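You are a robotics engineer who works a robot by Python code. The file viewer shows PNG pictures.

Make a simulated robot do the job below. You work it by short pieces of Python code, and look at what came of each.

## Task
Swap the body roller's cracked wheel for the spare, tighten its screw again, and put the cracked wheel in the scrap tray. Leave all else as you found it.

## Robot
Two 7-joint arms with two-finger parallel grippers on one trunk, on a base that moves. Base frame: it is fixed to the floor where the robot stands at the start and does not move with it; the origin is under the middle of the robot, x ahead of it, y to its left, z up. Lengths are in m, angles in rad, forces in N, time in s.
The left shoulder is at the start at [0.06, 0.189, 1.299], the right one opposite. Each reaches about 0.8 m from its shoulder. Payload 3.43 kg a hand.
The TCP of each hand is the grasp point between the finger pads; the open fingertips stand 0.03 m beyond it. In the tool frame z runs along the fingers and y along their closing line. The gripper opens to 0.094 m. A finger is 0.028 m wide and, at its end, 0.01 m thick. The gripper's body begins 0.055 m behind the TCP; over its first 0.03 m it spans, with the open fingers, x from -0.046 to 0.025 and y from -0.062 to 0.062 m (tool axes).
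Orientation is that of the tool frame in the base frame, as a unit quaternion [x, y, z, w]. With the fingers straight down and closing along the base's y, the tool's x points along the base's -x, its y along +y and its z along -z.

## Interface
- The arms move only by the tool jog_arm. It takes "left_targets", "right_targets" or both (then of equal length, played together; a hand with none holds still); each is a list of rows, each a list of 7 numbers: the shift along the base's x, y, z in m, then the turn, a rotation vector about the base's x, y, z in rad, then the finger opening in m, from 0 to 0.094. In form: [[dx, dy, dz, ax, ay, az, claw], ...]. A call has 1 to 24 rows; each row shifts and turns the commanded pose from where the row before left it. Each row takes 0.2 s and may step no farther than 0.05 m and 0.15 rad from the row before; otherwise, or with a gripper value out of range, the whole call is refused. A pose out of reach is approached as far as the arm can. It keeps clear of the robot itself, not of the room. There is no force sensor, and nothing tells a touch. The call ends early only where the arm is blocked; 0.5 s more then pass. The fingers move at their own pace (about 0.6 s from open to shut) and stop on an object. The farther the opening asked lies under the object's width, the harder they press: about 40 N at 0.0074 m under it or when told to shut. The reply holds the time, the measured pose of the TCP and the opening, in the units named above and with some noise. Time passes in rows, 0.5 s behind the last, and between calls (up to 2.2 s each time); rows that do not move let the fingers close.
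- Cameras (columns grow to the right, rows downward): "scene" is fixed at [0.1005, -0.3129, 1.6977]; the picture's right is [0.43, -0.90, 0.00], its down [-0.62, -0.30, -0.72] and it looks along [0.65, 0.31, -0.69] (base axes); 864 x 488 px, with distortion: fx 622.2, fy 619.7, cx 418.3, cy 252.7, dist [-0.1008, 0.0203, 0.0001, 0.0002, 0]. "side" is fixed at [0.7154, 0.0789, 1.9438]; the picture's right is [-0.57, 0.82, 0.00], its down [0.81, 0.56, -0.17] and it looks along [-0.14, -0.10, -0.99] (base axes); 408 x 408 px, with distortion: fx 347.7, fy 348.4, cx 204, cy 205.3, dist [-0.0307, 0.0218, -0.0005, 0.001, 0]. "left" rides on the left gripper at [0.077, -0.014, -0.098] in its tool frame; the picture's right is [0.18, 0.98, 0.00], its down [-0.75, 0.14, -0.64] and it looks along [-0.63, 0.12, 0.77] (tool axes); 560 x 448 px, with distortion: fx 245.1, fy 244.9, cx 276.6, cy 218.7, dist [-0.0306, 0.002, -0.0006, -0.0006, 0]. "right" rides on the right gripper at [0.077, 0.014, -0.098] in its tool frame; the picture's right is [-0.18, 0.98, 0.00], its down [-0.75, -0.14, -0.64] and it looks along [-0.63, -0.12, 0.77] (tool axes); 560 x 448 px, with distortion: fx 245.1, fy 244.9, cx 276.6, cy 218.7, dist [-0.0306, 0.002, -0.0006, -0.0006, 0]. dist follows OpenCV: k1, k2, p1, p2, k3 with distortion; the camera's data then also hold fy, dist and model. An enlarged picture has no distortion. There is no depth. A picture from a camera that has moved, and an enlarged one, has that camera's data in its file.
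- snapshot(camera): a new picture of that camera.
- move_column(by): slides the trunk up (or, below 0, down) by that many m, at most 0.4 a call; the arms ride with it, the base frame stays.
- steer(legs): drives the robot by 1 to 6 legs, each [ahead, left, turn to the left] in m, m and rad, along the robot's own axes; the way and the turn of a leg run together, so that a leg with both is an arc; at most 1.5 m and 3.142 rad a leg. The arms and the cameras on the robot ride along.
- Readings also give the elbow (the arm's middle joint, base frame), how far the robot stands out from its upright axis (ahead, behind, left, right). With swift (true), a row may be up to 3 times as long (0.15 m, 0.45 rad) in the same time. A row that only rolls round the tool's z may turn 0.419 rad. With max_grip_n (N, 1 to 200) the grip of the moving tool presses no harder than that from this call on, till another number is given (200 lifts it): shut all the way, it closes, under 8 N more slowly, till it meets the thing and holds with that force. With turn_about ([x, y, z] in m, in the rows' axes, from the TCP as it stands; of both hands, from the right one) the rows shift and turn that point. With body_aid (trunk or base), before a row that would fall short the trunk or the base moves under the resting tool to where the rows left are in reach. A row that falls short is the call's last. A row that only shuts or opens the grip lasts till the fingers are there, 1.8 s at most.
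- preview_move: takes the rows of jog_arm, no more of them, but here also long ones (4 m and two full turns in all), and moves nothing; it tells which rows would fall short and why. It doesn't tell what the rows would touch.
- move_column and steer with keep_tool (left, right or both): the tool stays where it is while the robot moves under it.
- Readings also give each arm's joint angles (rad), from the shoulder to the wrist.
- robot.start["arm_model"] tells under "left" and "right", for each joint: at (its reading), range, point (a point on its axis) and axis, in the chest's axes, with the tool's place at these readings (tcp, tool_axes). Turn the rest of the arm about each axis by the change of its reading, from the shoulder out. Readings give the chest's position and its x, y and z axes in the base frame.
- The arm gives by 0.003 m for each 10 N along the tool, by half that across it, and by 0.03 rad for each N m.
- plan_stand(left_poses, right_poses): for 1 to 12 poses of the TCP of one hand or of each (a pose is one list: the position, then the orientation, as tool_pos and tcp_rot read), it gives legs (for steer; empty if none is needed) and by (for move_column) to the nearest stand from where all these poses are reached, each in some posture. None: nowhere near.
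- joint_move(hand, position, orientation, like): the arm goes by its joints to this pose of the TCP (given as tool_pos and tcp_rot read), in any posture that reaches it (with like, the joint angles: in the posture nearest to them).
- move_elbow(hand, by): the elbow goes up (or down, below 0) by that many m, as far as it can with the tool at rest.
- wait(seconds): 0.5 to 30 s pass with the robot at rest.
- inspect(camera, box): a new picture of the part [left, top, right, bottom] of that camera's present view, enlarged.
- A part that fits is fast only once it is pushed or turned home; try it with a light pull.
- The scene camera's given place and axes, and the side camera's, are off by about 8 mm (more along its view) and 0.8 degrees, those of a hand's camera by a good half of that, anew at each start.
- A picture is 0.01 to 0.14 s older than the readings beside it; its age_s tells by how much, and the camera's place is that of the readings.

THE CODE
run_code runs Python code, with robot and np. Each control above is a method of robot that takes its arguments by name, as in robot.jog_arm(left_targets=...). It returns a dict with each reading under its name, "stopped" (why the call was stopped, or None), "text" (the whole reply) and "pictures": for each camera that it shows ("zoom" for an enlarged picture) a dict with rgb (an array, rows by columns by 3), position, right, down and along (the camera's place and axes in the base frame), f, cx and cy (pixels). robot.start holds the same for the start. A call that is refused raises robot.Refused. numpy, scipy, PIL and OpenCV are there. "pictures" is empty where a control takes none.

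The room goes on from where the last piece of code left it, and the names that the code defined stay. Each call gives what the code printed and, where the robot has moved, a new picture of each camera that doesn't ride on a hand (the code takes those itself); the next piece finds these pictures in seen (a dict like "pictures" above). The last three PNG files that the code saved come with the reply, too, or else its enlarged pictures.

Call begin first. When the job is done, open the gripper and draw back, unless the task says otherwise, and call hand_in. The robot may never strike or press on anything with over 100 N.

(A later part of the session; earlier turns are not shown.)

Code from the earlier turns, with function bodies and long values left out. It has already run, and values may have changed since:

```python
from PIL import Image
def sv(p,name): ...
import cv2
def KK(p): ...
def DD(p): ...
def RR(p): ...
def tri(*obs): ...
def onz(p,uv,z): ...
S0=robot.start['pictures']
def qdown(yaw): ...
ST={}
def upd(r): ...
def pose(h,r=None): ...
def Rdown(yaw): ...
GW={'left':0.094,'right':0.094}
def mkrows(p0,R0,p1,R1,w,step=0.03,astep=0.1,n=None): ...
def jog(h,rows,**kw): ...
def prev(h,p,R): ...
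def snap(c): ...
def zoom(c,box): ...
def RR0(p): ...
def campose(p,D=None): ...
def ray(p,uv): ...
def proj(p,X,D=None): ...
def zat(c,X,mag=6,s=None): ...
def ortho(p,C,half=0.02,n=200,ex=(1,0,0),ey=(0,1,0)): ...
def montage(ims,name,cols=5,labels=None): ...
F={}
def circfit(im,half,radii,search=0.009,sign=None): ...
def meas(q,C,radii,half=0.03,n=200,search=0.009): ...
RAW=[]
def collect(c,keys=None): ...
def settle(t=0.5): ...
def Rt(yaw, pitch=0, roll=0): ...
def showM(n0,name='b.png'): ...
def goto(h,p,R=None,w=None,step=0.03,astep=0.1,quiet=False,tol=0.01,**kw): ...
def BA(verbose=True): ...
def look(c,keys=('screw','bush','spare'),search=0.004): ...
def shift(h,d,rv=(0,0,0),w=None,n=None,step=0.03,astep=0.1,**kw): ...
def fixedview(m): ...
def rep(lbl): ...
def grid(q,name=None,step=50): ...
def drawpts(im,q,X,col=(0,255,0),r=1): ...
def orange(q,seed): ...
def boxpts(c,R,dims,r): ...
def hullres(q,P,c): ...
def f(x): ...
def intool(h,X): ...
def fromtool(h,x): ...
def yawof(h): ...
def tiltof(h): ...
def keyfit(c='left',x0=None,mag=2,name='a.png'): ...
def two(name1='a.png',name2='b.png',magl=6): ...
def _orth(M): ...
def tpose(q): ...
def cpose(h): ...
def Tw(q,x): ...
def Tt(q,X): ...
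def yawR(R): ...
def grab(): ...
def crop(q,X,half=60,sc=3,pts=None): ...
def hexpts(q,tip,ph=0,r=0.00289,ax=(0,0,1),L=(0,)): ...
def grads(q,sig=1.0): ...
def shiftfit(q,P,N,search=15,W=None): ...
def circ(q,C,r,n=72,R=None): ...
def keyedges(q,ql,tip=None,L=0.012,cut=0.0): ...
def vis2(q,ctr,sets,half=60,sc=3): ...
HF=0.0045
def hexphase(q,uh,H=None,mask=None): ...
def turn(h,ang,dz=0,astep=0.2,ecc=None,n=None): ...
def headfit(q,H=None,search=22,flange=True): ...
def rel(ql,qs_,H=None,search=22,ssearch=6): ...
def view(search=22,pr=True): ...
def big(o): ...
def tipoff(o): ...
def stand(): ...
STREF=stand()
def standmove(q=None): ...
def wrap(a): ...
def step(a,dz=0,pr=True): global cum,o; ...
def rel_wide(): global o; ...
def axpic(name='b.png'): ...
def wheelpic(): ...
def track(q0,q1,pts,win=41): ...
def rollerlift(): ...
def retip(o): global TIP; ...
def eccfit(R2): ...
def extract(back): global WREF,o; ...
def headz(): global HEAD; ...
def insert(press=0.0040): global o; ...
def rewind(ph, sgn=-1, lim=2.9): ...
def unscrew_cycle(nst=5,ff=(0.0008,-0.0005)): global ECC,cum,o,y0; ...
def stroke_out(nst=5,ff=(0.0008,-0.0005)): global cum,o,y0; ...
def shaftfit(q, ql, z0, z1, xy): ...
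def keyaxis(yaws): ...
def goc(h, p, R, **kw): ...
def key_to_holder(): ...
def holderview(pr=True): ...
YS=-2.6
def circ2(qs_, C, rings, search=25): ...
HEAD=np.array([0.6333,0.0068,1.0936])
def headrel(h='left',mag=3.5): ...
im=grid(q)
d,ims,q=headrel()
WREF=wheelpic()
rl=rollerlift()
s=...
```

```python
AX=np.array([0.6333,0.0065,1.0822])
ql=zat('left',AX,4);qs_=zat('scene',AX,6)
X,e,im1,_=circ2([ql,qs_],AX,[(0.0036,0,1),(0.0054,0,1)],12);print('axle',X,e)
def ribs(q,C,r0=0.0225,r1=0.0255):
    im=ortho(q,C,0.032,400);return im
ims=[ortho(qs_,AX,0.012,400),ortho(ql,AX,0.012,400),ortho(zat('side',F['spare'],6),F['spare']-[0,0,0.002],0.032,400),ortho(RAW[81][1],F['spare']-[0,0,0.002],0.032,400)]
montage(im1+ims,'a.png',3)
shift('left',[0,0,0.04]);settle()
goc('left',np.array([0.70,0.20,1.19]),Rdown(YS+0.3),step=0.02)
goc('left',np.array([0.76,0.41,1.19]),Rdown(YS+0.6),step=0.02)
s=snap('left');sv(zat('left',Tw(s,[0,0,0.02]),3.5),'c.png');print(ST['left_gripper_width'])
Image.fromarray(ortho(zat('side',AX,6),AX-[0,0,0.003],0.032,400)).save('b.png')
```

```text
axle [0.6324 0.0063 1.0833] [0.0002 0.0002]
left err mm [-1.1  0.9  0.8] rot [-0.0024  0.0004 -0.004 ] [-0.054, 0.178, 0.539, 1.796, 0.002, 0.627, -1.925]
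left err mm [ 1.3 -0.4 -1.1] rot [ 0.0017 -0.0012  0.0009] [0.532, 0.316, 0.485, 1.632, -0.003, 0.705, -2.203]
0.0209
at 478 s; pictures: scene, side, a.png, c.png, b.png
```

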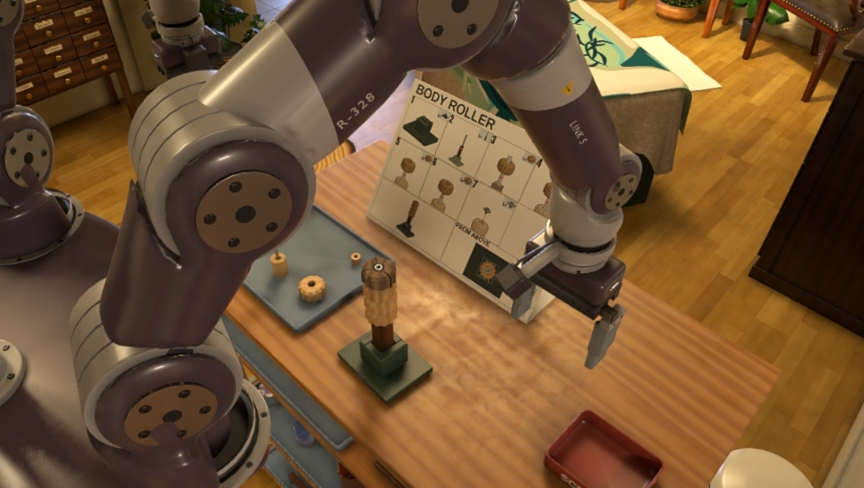

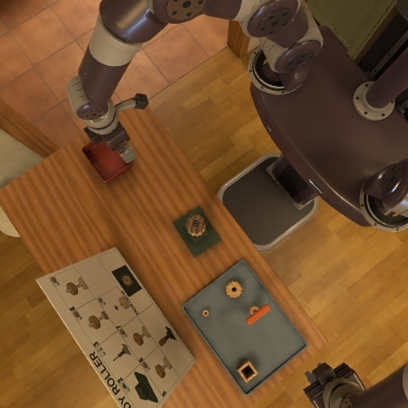

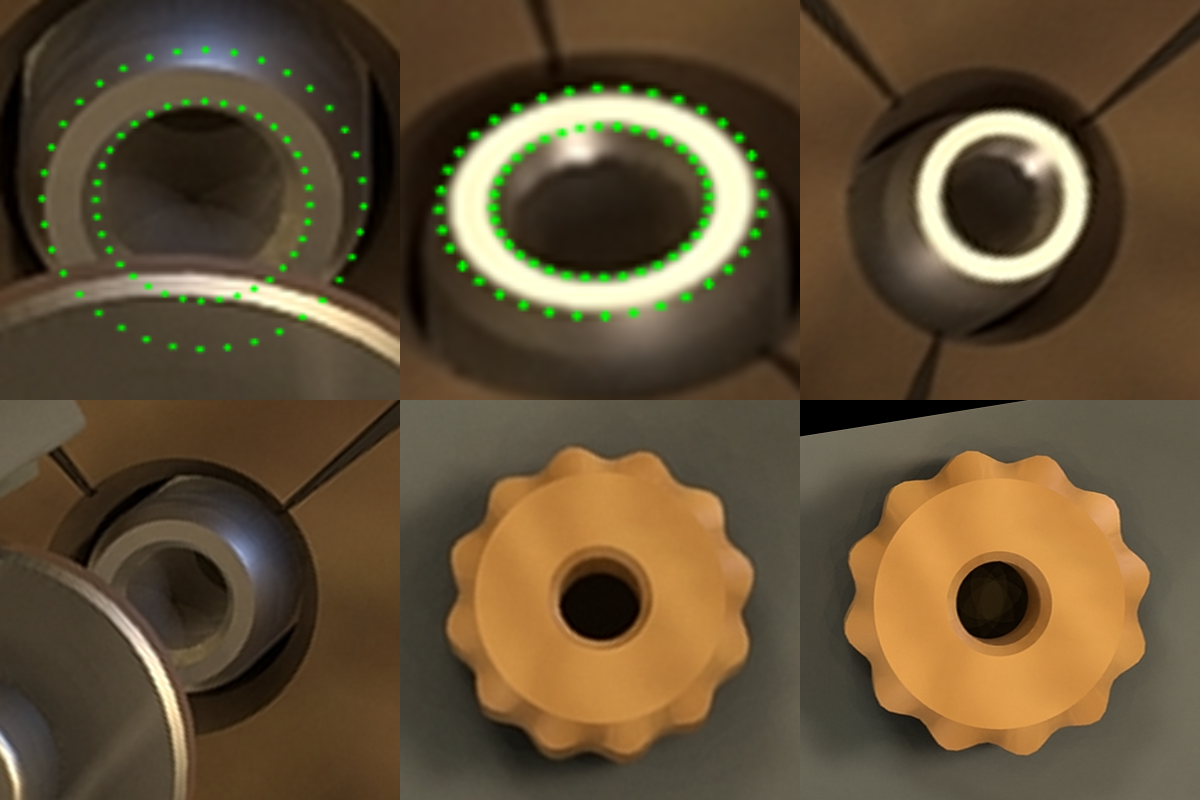

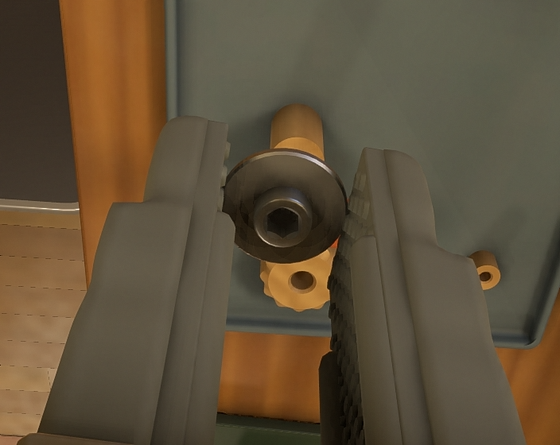

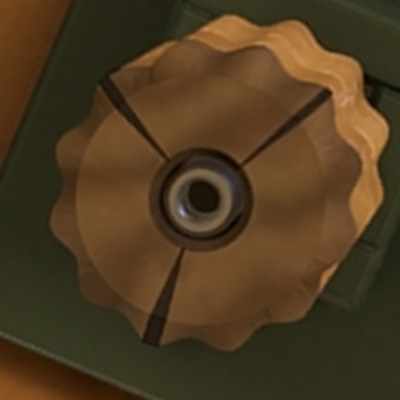

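```python
WT=np.array([0.6332,0.0065,1.081]);AX=np.array([0.6330,0.0064,1.0828])
GW['right']=0.07
YW=-0.317
goc('right',np.array([0.60,-0.12,1.16]),Rdown(YW))
goc('right',np.array([WT[0],WT[1],1.15]),Rdown(YW))
def wheelrel(h,C,mag=3,scene=True,search=25):
    ql=zat(h,C,mag);qq=[ql]+([zat('scene',C,6)] if scene else [])
    X,e,ims,obs=circ2(qq,C,[(0.0202,0,1),(0.0084,0,1)],search)
    Xl=onz(*obs[0],C[2]);t=Tt(ql,Xl);p,R=tpose(ql)
    print('wheel tri',X,'in tool mm',np.round(t*1e3,2),'tcp',p,'w',ST[h+'_gripper_width'])
    return Xl-p,ims
d,ims=wheelrel('right',WT)
montage(ims,'a.png',2)
q=zat('right',[0.609,-0.382,0.86],3);grid(q,'b.png');QSC=q
q=zat('scene',[0.609,-0.382,0.86],5);grid(q,'c.png');QSC2=q
```

```text
right err mm [-0.5 -0.   0.1] rot [ 0.0038  0.0006 -0.0011] [-0.061, 0.401, 0.307, 1.916, 0.007, 0.517, 0.045]
right err mm [ 0.7 -1.6  2.1] rot [ 0.0006 -0.0008 -0.0004] [-0.414, 0.471, 0.302, 1.826, 0.007, 0.541, 0.398]
wheel tri [0.6342 0.0064 1.0812] in tool mm [-0.73  1.26 71.13] tcp [0.6339 0.0049 1.1521] w 0.0702
at 483 s; pictures: scene, side, a.png, b.png, c.png
```

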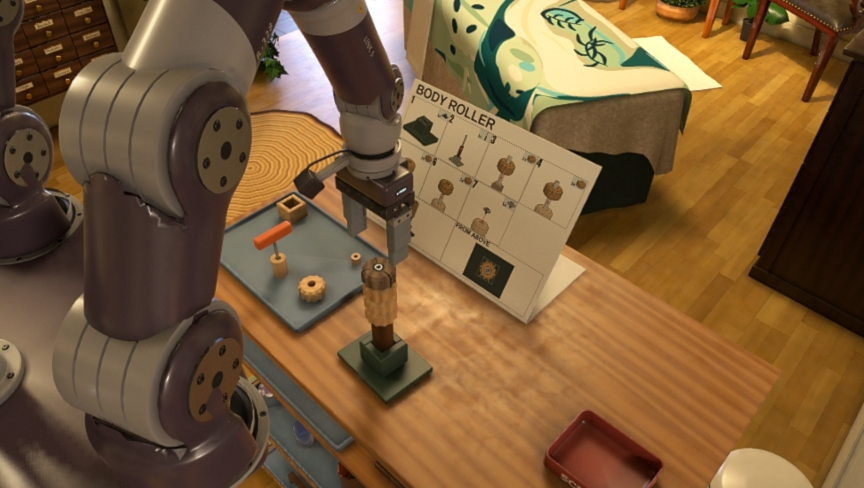

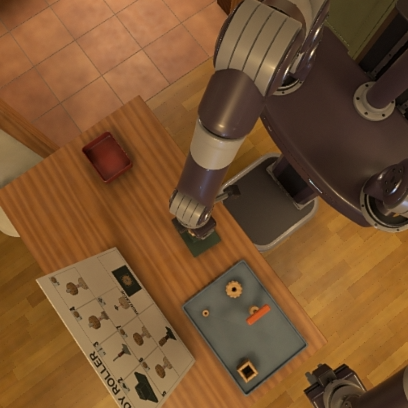

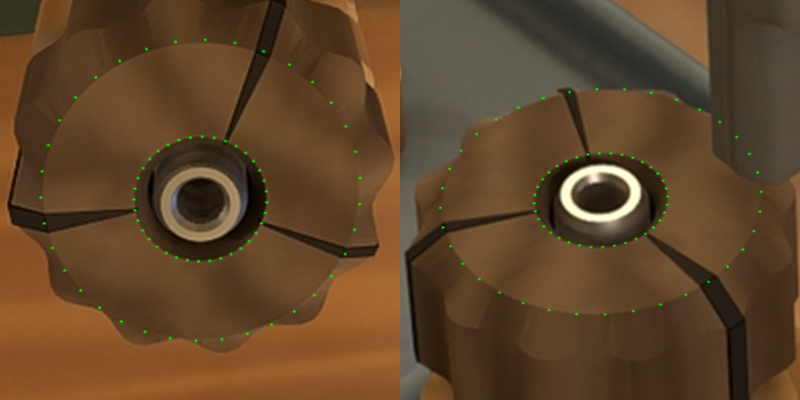

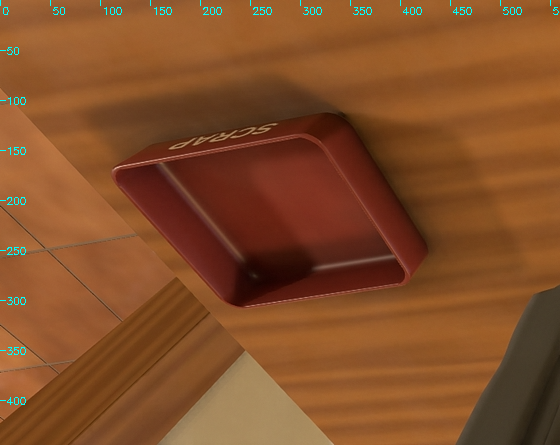

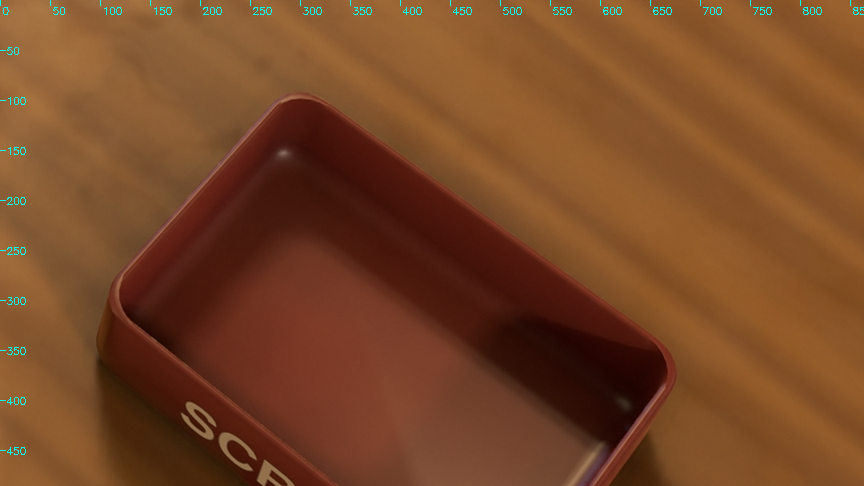

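```python
for a,b in(((313,138),(119,296)),((405,279),(298,96)),((236,305),(671,368))):print(tri((QSC,a),(QSC2,b)))
print('foot',tri((QSC,(340,115)),(QSC2,(99,345))))
print('table',tri((STREF,(441,456)),(S0['side'],(173,223))))
GW['right']=0.062
shift('right',[d[0],d[1],d[2]+0.036]);settle();d,ims=wheelrel('right',WT)
shift('right',[d[0],d[1],d[2]+0.013],step=0.012);settle();d,ims=wheelrel('right',WT,2.2)
if np.linalg.norm(d[:2])>0.0006: shift('right',[d[0],d[1],0]);settle();d,ims=wheelrel('right',WT,2.2)
sv(zat('scene',WT,6),'a.png')
shift('right',[0,0,0],w=0.053);shift('right',[0,0,0],w=0.0,max_grip_n=20);settle(1.0)
d,ims=wheelrel('right',WT,2.2);WG=cpose('right')
sv(zat('right',WT,2.2),'b.png')
```

```text
(array([ 0.5756, -0.289 ,  0.8871]), array([0.0005, 0.0005]))
(array([ 0.6686, -0.3206,  0.889 ]), array([0.0007, 0.0007]))
(array([ 0.6289, -0.4459,  0.8844]), array([0.0011, 0.0011]))
foot (array([ 0.5745, -0.2876,  0.8579]), array([0.0001, 0.0001]))
table (array([ 0.6245, -0.0455,  0.7949]), array([0.0414, 0.0414]))
wheel tri [0.6335 0.0072 1.08  ] in tool mm [ 0.79 -0.22 33.32] tcp [0.6331 0.0077 1.1143] w 0.062
wheel tri [0.6332 0.0064 1.0816] in tool mm [-0.95  1.18 14.08] tcp [0.6324 0.0053 1.0951] w 0.062
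wheel tri [0.6335 0.0067 1.0809] in tool mm [-0.2   0.11 14.75] tcp [0.6332 0.0067 1.0957] w 0.062
wheel tri [0.6329 0.0064 1.0819] in tool mm [-0.18  0.02 15.07] tcp [0.6338 0.006  1.0961] w 0.0489
at 491 s; pictures: scene, side, a.png, b.png
```

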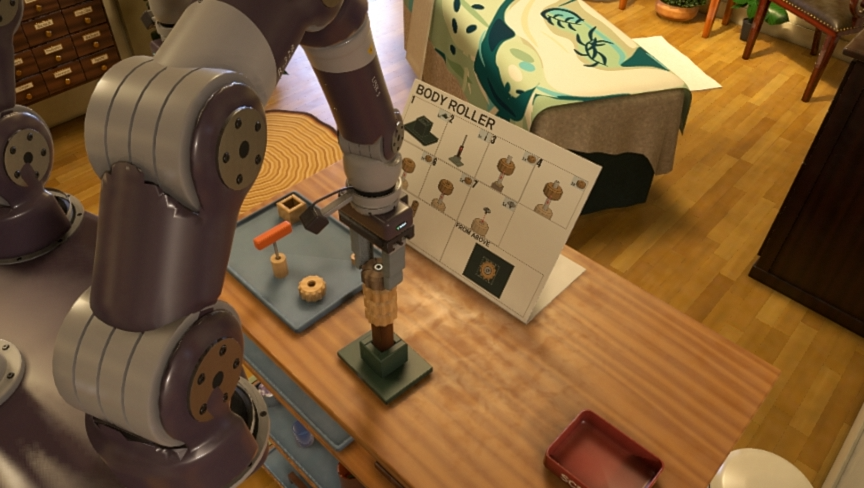

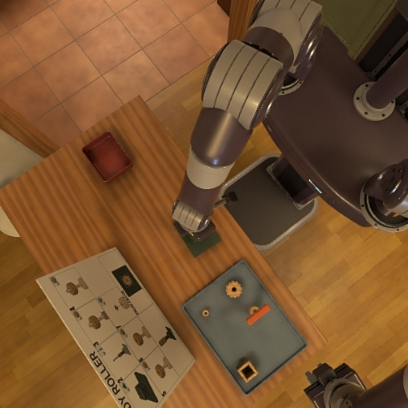

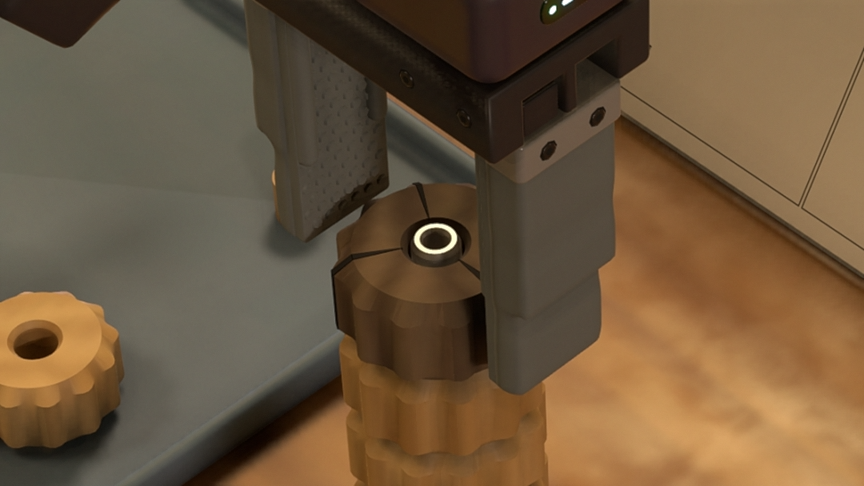

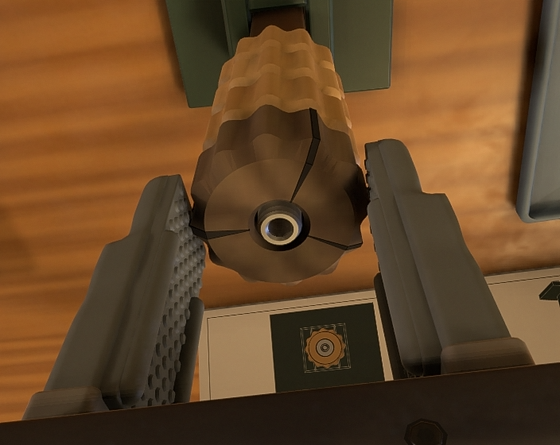

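```python
WP=proj(WREF,np.array([0.6332,0.0065,1.0887])+np.array([[-0.02,-0.012,-0.058],[-0.005,-0.024,-0.058],[-0.02,-0.012,-0.082],[-0.024,0.0,-0.082]]))
WREF=wheelpic()
for dz in(0.005,0.010,0.015,0.012):
    upd(robot.move_column(by=dz));settle();rl=rollerlift();print(rl,ST['right_gripper_width'],standmove())
    if np.median(rl)>1.5:break
sv(zat('scene',WT,4),'a.png')
```

```text
[0. 0. 0. 0.] 0.0489 (np.float64(0.03), array([ 0.02, -0.01]))
[ 0.  0. -0.  0.] 0.0489 (np.float64(0.03), array([ 0.02, -0.01]))
[-0.  67.3 -0.   0. ] 0.0489 (np.float64(0.03), array([ 0.02, -0.01]))
[41.9 57.7  0.   0. ] 0.0489 (np.float64(0.03), array([ 0.02, -0.01]))
at 496 s; pictures: scene, side, a.png
```

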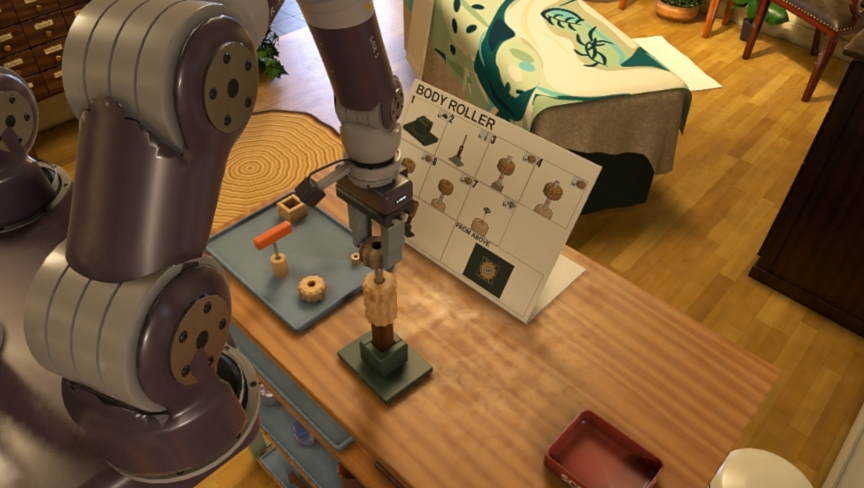

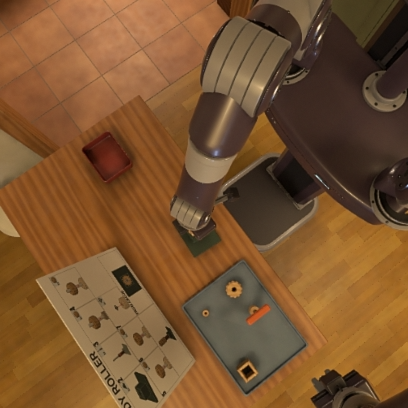

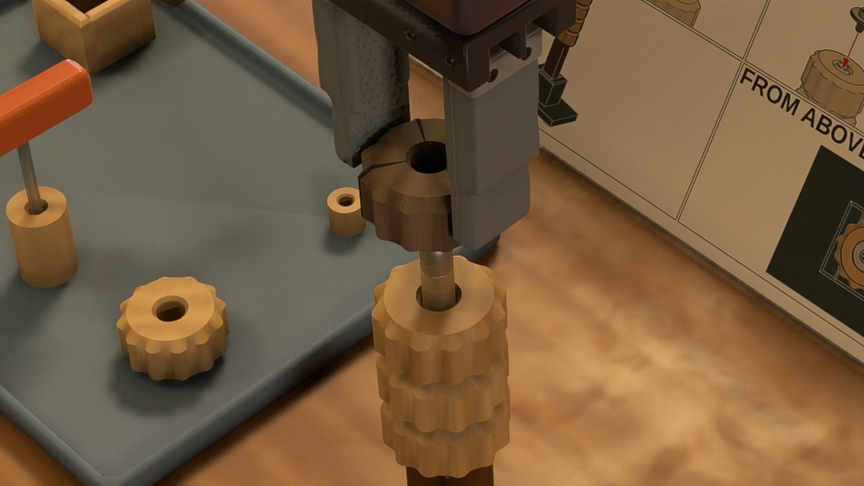

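```python
shift('right',[0,0,0.012]);
SC=np.array([0.602,-0.3675,0.857])
goc('right',np.array([0.62,-0.12,1.15]),Rdown(YW),step=0.025)
goc('right',np.array([SC[0],SC[1],1.10]),Rdown(YW),step=0.025)
upd(robot.move_column(by=-0.16));settle()
print(cpose('right')[0],cpose('left')[0],ST['trunk travel left (down, up)'],ST['left_gripper_width'])
sv(snap('right'),'a.png')
q=zat('scene',SC+[0,0,0.03],4);im=grid(q);drawpts(im,q,SC);Image.fromarray(im).save('b.png')
```

```text
right err mm [ 1.1 -2.4  0.4] rot [-0.001  -0.0059 -0.001 ] [-0.073, 0.564, 0.349, 1.806, 0.002, 0.417, 0.061]
right err mm [ 0.7  1.3 -0.6] rot [-0.0012 -0.0057  0.0007] [0.447, 0.97, 0.22, 1.306, 0.005, 0.641, -0.463]
[ 0.6036 -0.3658  0.9395] [0.7596 0.4094 1.0718] [-0.797, 0.193] 0.0209
at 507 s; pictures: scene, side, a.png, b.png
```

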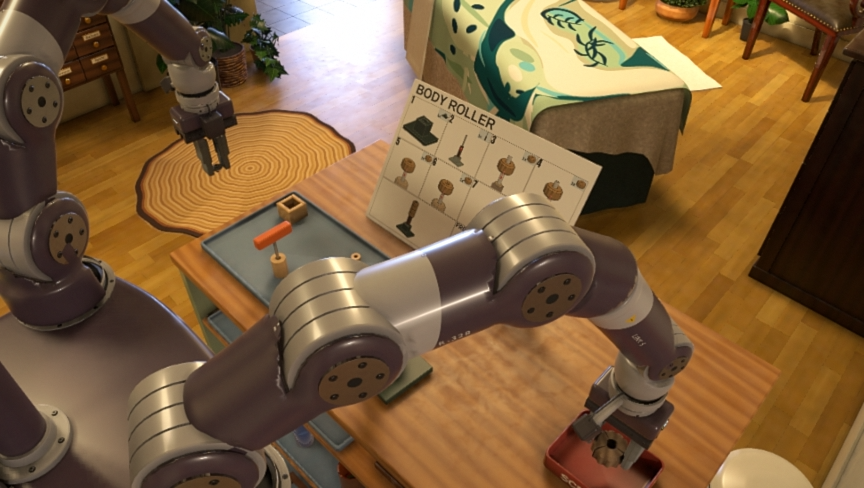

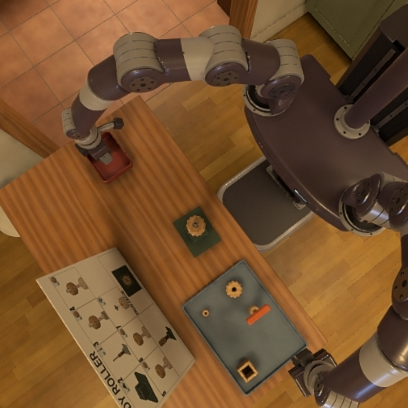

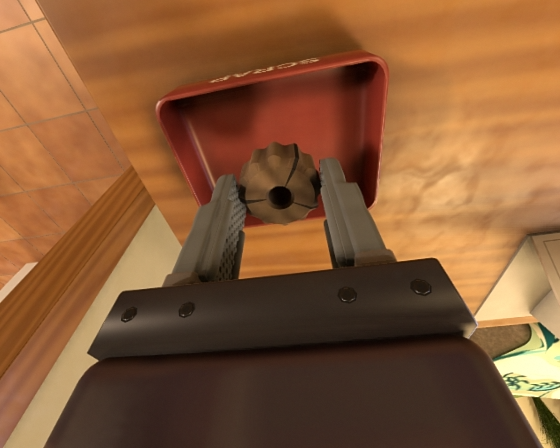

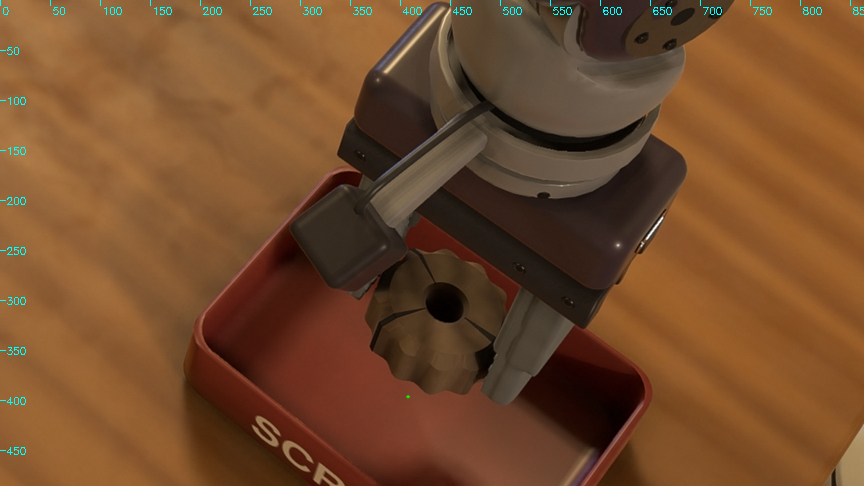

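```python
z0=cpose('right')[0][2];cmd=z0
upd(robot.move_column(by=-(z0-0.905)));settle();cmd=0.905
def wheelinhand():
    s=snap('right');C=Tw(s,[0,0,0.015]);q=zat('right',C,2.2,s=s)
    X,e,ims,obs=circ2([q],C,[(0.0202,0,1),(0.0084,0,1)],12);return np.round(Tt(q,X)*1e3,2)
print(cpose('right')[0],wheelinhand())
for i in range(5):
    upd(robot.move_column(by=-0.002));settle();cmd-=0.002;z=cpose('right')[0][2];print(round(cmd,4),round(z,4),ST['right_tool_pos'][2],wheelinhand(),ST['right_joint angles'])
    if z-cmd>0.0018:break
sv(zat('scene',SC+[0,0,0.03],4),'a.png');sv(snap('right'),'b.png')
```

```text
[ 0.6025 -0.3674  0.9057] [-0.4  -0.07 15.  ]
0.903 0.903 0.9033 [-0.4  -0.07 15.  ] [0.447, 0.981, 0.215, 1.3, 0.005, 0.644, -0.461]
0.901 0.9012 0.902 [-0.36 -0.07 15.  ] [0.449, 0.99, 0.197, 1.309, 0.005, 0.642, -0.463]
0.899 0.8985 0.9001 [-0.36 -0.07 15.  ] [0.447, 0.99, 0.199, 1.309, 0.005, 0.644, -0.461]
0.897 0.8971 0.8963 [-0.36 -0.07 15.  ] [0.447, 0.979, 0.222, 1.295, 0.005, 0.644, -0.461]
0.895 0.8969 0.8975 [-0.46 -0.01 15.  ] [0.445, 0.983, 0.211, 1.302, 0.003, 0.646, -0.459]
at 515 s; pictures: scene, side, a.png, b.png
```

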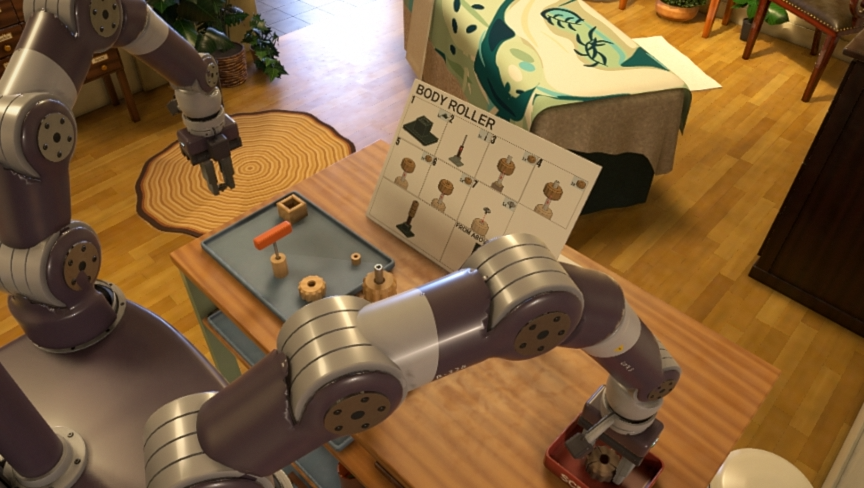

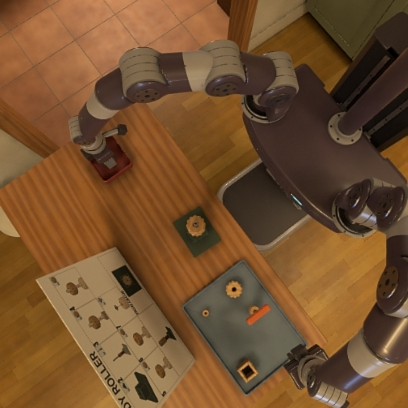

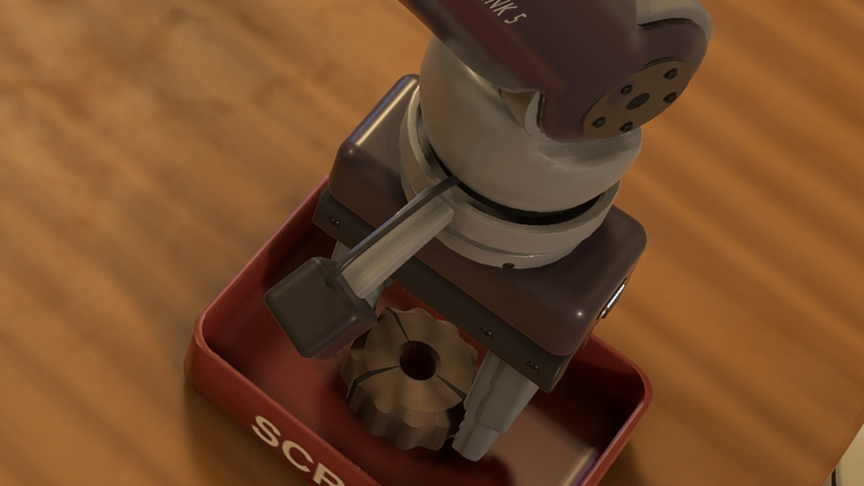

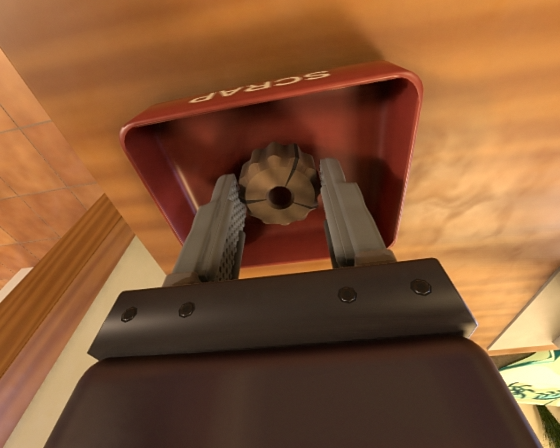

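```python
upd(robot.move_column(by=0.001))
shift('right',[0,0,0],w=0.055);shift('right',[0,0,0],w=0.066);settle()
upd(robot.move_column(by=0.15));settle();sv(snap('right'),'a.png')
print(ST['trunk travel left (down, up)'])
goc('right',np.array([0.60,-0.25,1.16]),Rdown(YW))
goc('right',np.array([0.66,0.10,1.16]),Rdown(0.6))
YSP=1.059
goc('right',np.array([F['spare'][0],F['spare'][1],1.09]),Rdown(YSP))
d,ims=wheelrel('right',F['spare'],5,scene=False)
sv(snap('right'),'b.png');montage(ims,'c.png')
```

```text
[-0.904, 0.086]
right err mm [ 1.9  1.  -1.2] rot [ 0.001   0.     -0.0004] [0.241, 0.539, 0.229, 1.719, 0.002, 0.656, -0.255]
right err mm [-3.3  2.1  1.8] rot [0.0017 0.0013 0.0019] [-0.639, 0.555, 0.237, 1.656, 0.003, 0.695, -0.295]
right err mm [ 1.5 -2.6 -3. ] rot [-0.004  -0.0019 -0.0038] [-0.78, 0.981, 0.148, 1.206, -0.005, 0.805, -0.599]
wheel tri [0.7141 0.1979 0.8843] in tool mm [ -1.34   3.17 202.61] tcp [0.7158 0.196  1.087 ] w 0.0658
at 529 s; pictures: scene, side, a.png, b.png, c.png
```

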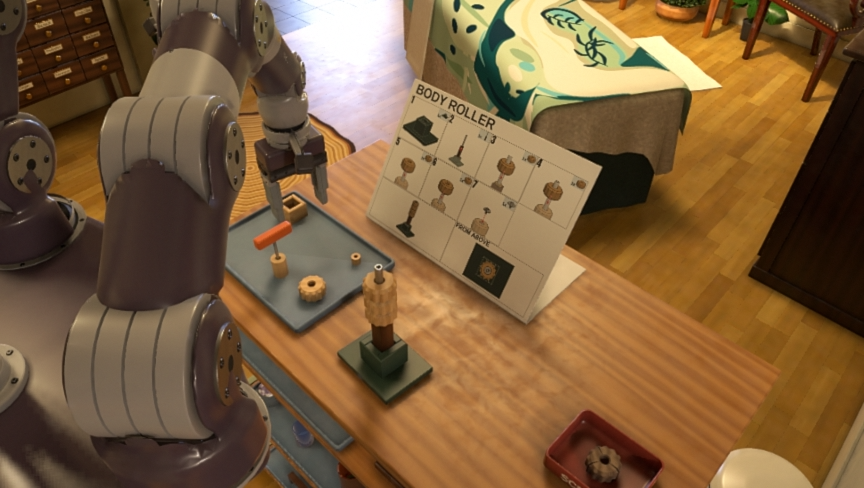

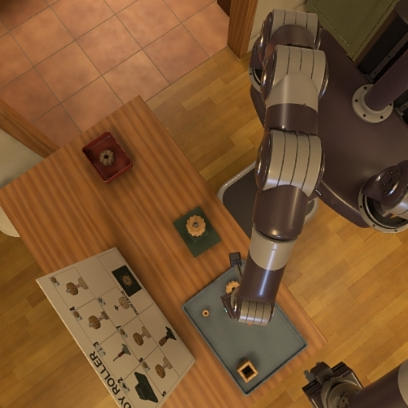

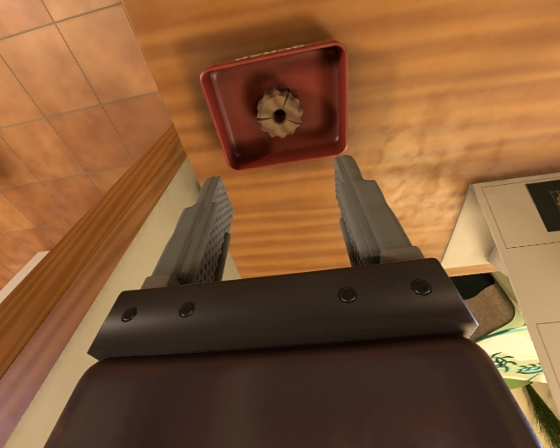

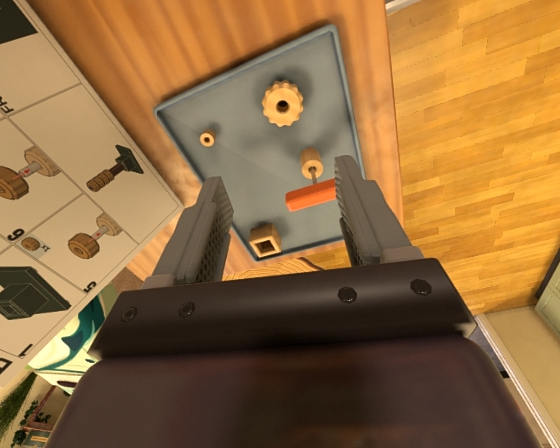

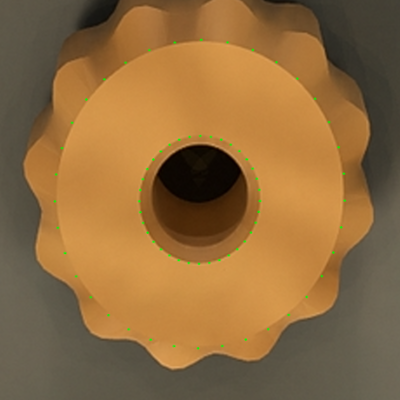

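```python
shift('right',[d[0],d[1],-0.04],[0.003,0.0015,0.003]);
upd(robot.move_column(by=-0.11));settle()
d,ims=wheelrel('right',F['spare'],3,scene=False);print(ST['right_joint angles'],cpose('right')[1].apply([0,0,1]))
shift('right',[d[0],d[1],0]);
upd(robot.move_column(by=d[2]+0.0135));settle()
d,ims=wheelrel('right',F['spare'],2.2,scene=False)
for k in range(3):
    if np.linalg.norm(d[:2])<0.0006:break
    shift('right',[0.8*d[0],0.8*d[1],0]);settle();d,ims=wheelrel('right',F['spare'],2.2,scene=False)
sv(snap('right'),'a.png');sv(zat('scene',F['spare']+[0,0,0.03],4),'b.png')
```

```text
wheel tri [0.7127 0.1995 0.8843] in tool mm [-0.64  0.61 54.42] tcp [0.7129 0.1988 0.9388] w 0.0658
[-0.785, 1.073, 0.152, 1.169, -0.005, 0.745, -0.602] [ 0.001  -0.0033 -1.    ]
wheel tri [0.7137 0.1997 0.8843] in tool mm [-1.13  0.15 13.28] tcp [0.7133 0.1986 0.8976] w 0.0658
wheel tri [0.7128 0.1988 0.8843] in tool mm [ 0.72 -0.24 12.03] tcp [0.713  0.1996 0.8964] w 0.0658
wheel tri [0.7133 0.1995 0.8843] in tool mm [ 0.18  0.65 12.34] tcp [0.7139 0.1994 0.8967] w 0.0658
wheel tri [0.7135 0.1969 0.8843] in tool mm [-0.33 -0.32 12.7 ] tcp [0.713  0.1968 0.897 ] w 0.0658
at 538 s; pictures: scene, side, a.png, b.png
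```

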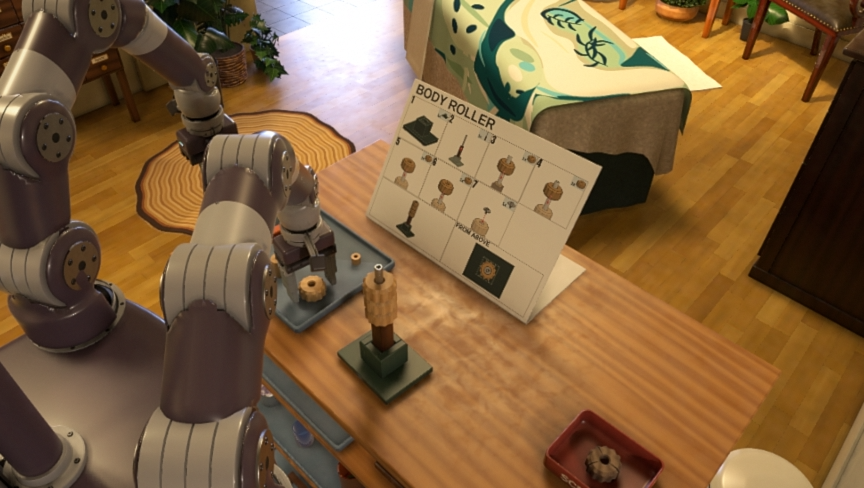

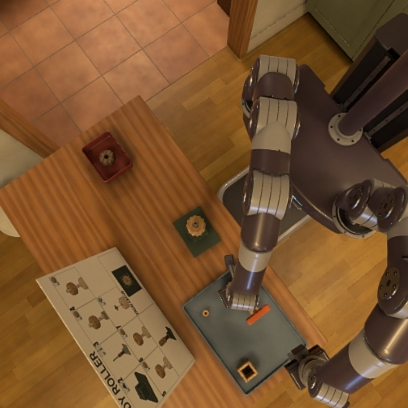

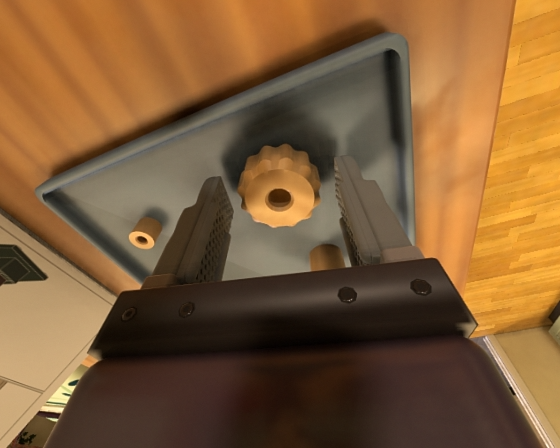

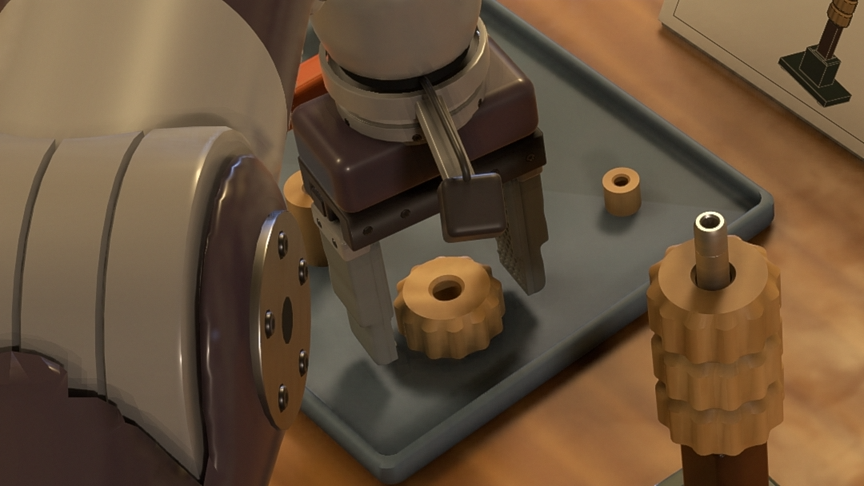

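```python
shift('right',[0,0,0],w=0.054);shift('right',[0,0,0],w=0.0,max_grip_n=20);settle(1.0)
d,ims=wheelrel('right',F['spare'],2.2,scene=False)
WZ=-d[2];print(WZ)
upd(robot.move_column(by=0.15));settle()
def wheelinhand(wz):
    s=snap('right');C=Tw(s,[0,0,wz]);q=zat('right',C,2.2,s=s)
    X,e,ims,obs=circ2([q],C,[(0.0202,0,1),(0.0084,0,1)],12);return Tt(q,X)
print(wheelinhand(WZ)*1e3,ST['right_gripper_width'])
goc('right',np.array([0.69,0.15,1.15]),Rdown(0.9),step=0.02)
YA=0.54
goc('right',np.array([AX[0],AX[1],1.14]),Rdown(YA),step=0.02)
W_=wheelinhand(WZ);print(W_*1e3)
s=snap('right');q=zat('scene',AX+[0,0,0.015],6);im=grid(q)
drawpts(im,q,AX,(255,0,0))
for dz in(0,0.026):
    for u in circ(q,Tw(s,W_+[0,0,dz]),0.0202)[0][::2]:cv2.circle(im,(int(u[0]*16),int(u[1]*16)),14,(0,255,0),-1,cv2.LINE_AA,4)
Image.fromarray(im).save('a.png');sv(zat('right',AX,2.5),'b.png')
```

```text
wheel tri [0.7137 0.199  0.8843] in tool mm [-0.78  0.13 12.72] tcp [0.7134 0.1982 0.8971] w 0.0483
0.01271876243898451
[-1.0014  0.0206 12.7208] 0.0483
right err mm [-0.1 -0.5 -0.6] rot [-0.0002 -0.0001  0.0011] [-0.714, 0.744, 0.136, 1.477, -0.002, 0.784, -0.513]
right err mm [ 1.7  1.4 -0.7] rot [ 0.0012 -0.0024 -0.0052] [-0.421, 0.489, 0.283, 1.833, 0.002, 0.534, -0.445]
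[-0.8119  0.1228 12.7209]
at 549 s; pictures: scene, side, a.png, b.png
```

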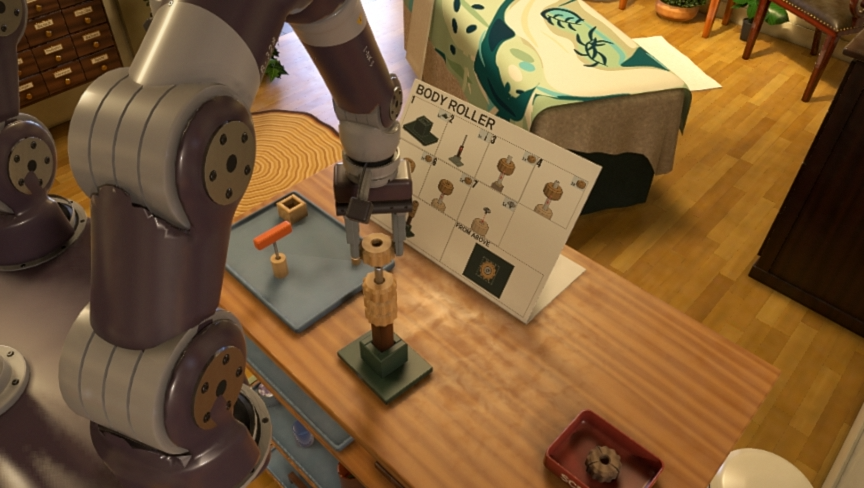

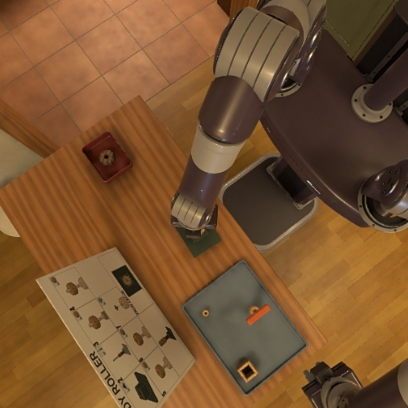

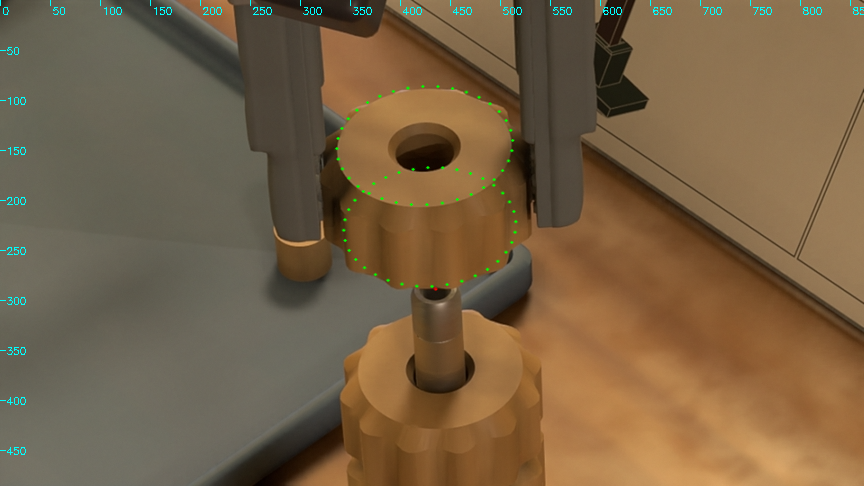

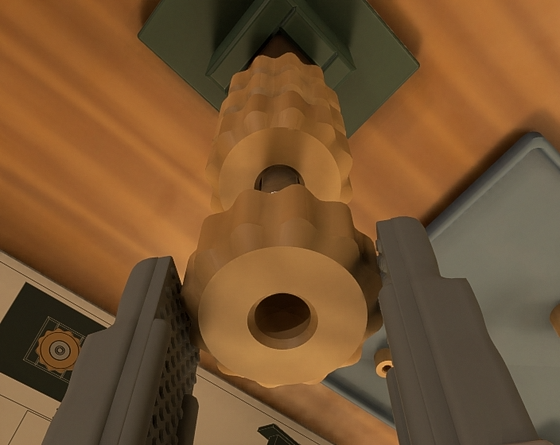

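```python
W2=np.array([0.6331,0.0065,1.0555])
X,e,ims,obs=circ2([zat('scene',W2,6)],W2,[(0.0202,0,1),(0.0084,0,1)],12);print('second wheel (scene)',X)
def spareoff():
    s=snap('right');C=Tw(s,W_);qs_=zat('scene',AX+[0,0,0.01],6)
    Xs,e,im1,_=circ2([qs_],C,[(0.0202,0,1),(0.0084,0,1)],15)
    print('wheel-axle mm: by reading',np.round((C-AX)*1e3,2),'by scene',np.round((Xs-AX)*1e3,2),'tilt',tpose(s)[1].apply([0,0,1])[:2],'inhand',np.round(wheelinhand(WZ)*1e3,2))
    return (C+Xs)/2-AX,qs_
d,q=spareoff()
shift('right',[-d[0],-d[1],0.031-d[2]]);settle();d,q=spareoff()
for k in range(3):
    if np.linalg.norm(d[:2])<0.0006:break
    shift('right',[-0.8*d[0],-0.8*d[1],0]);settle();d,q=spareoff()
sv(q,'a.png')
WREF=wheelpic();WP=WP[2:]
upd(robot.move_column(by=-0.012));settle();d,q=spareoff();print(rollerlift());sv(q,'b.png');sv(zat('right',AX,2.5),'c.png')
```

```text
second wheel (scene) [0.6332 0.0065 1.0555]
wheel-axle mm: by reading [ 2.39  1.95 43.79] by scene [ 1.72  1.68 43.79] tilt [0.0024 0.0012] inhand [-0.81  0.12 12.72]
wheel-axle mm: by reading [ 0.15  0.67 31.72] by scene [ 0.03  0.24 31.72] tilt [0.0043 0.0007] inhand [-0.81  0.12 12.72]
wheel-axle mm: by reading [ 0.19  0.8  20.13] by scene [-0.23 -0.15 20.13] tilt [0.0022 0.0033] inhand [-0.77  0.13 12.72]
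[ 0. -0.]
at 552 s; pictures: scene, side, a.png, b.png, c.png
```

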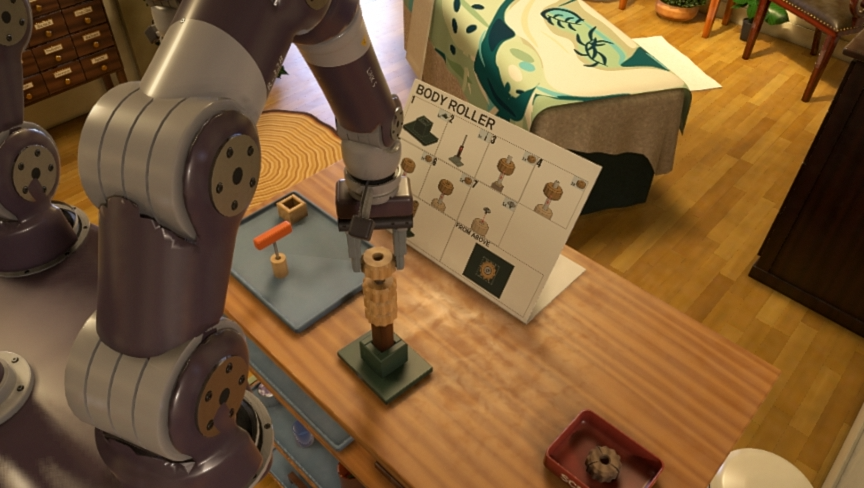

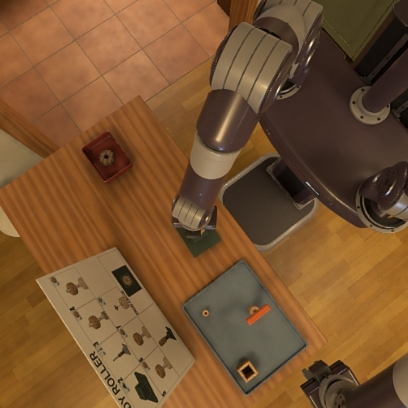

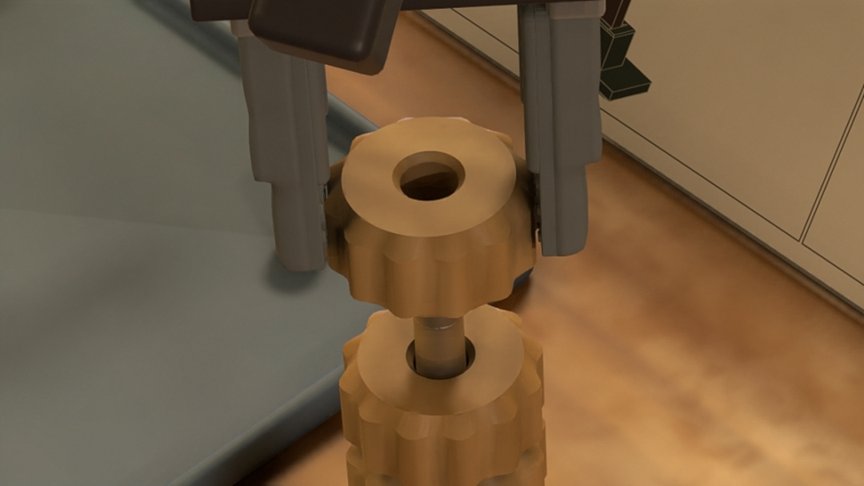

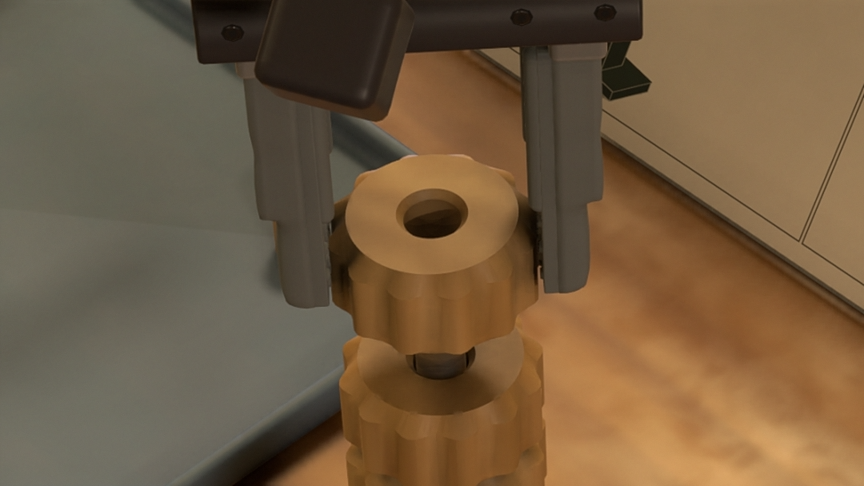

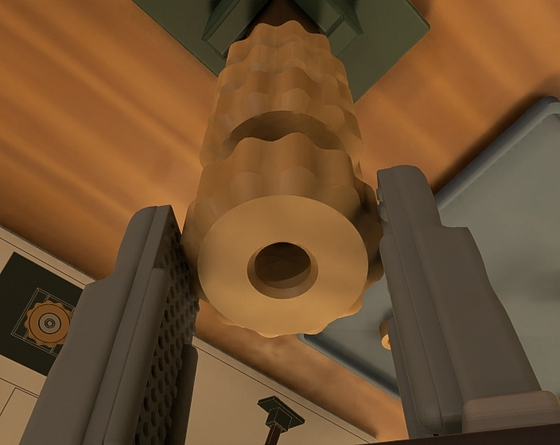

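```python
upd(robot.move_column(by=-0.012));settle();d,q=spareoff()
upd(robot.move_column(by=-(d[2]+0.0026)));settle();d,q=spareoff();print(rollerlift());sv(q,'a.png')
if d[2]<0.0:
    shift('right',[0,0,0],w=0.055);shift('right',[0,0,0],w=0.066);settle()
    upd(robot.move_column(by=0.05));settle()
    d,ims=wheelrel('right',WT)
    qr=zat('right',AX,5);qs_=zat('scene',AX,6)
    X,e,im1,_=circ2([qr,qs_],AX,[(0.0036,0,1),(0.0050,0,1)],12);print('axle',X,e)
    montage(ims+im1,'b.png',2);sv(zat('scene',WT-[0,0,0.03],5),'c.png')
```

```text
wheel-axle mm: by reading [1.22 0.54 7.39] by scene [1.   0.62 7.39] tilt [0.0023 0.0012] inhand [-0.78  0.16 12.72]
wheel-axle mm: by reading [ 0.75  1.12 -0.32] by scene [-0.5  -0.13 -0.32] tilt [0.0031 0.0023] inhand [-0.69  0.11 12.72]
[ 0.1 -0. ]
wheel tri [0.6351 0.0075 1.0795] in tool mm [-0.89 -0.21 62.57] tcp [0.6335 0.0069 1.1436] w 0.066
axle [0.6349 0.0074 1.0807] [0.0002 0.0002]
at 560 s; pictures: scene, side, a.png, b.png, c.png
```

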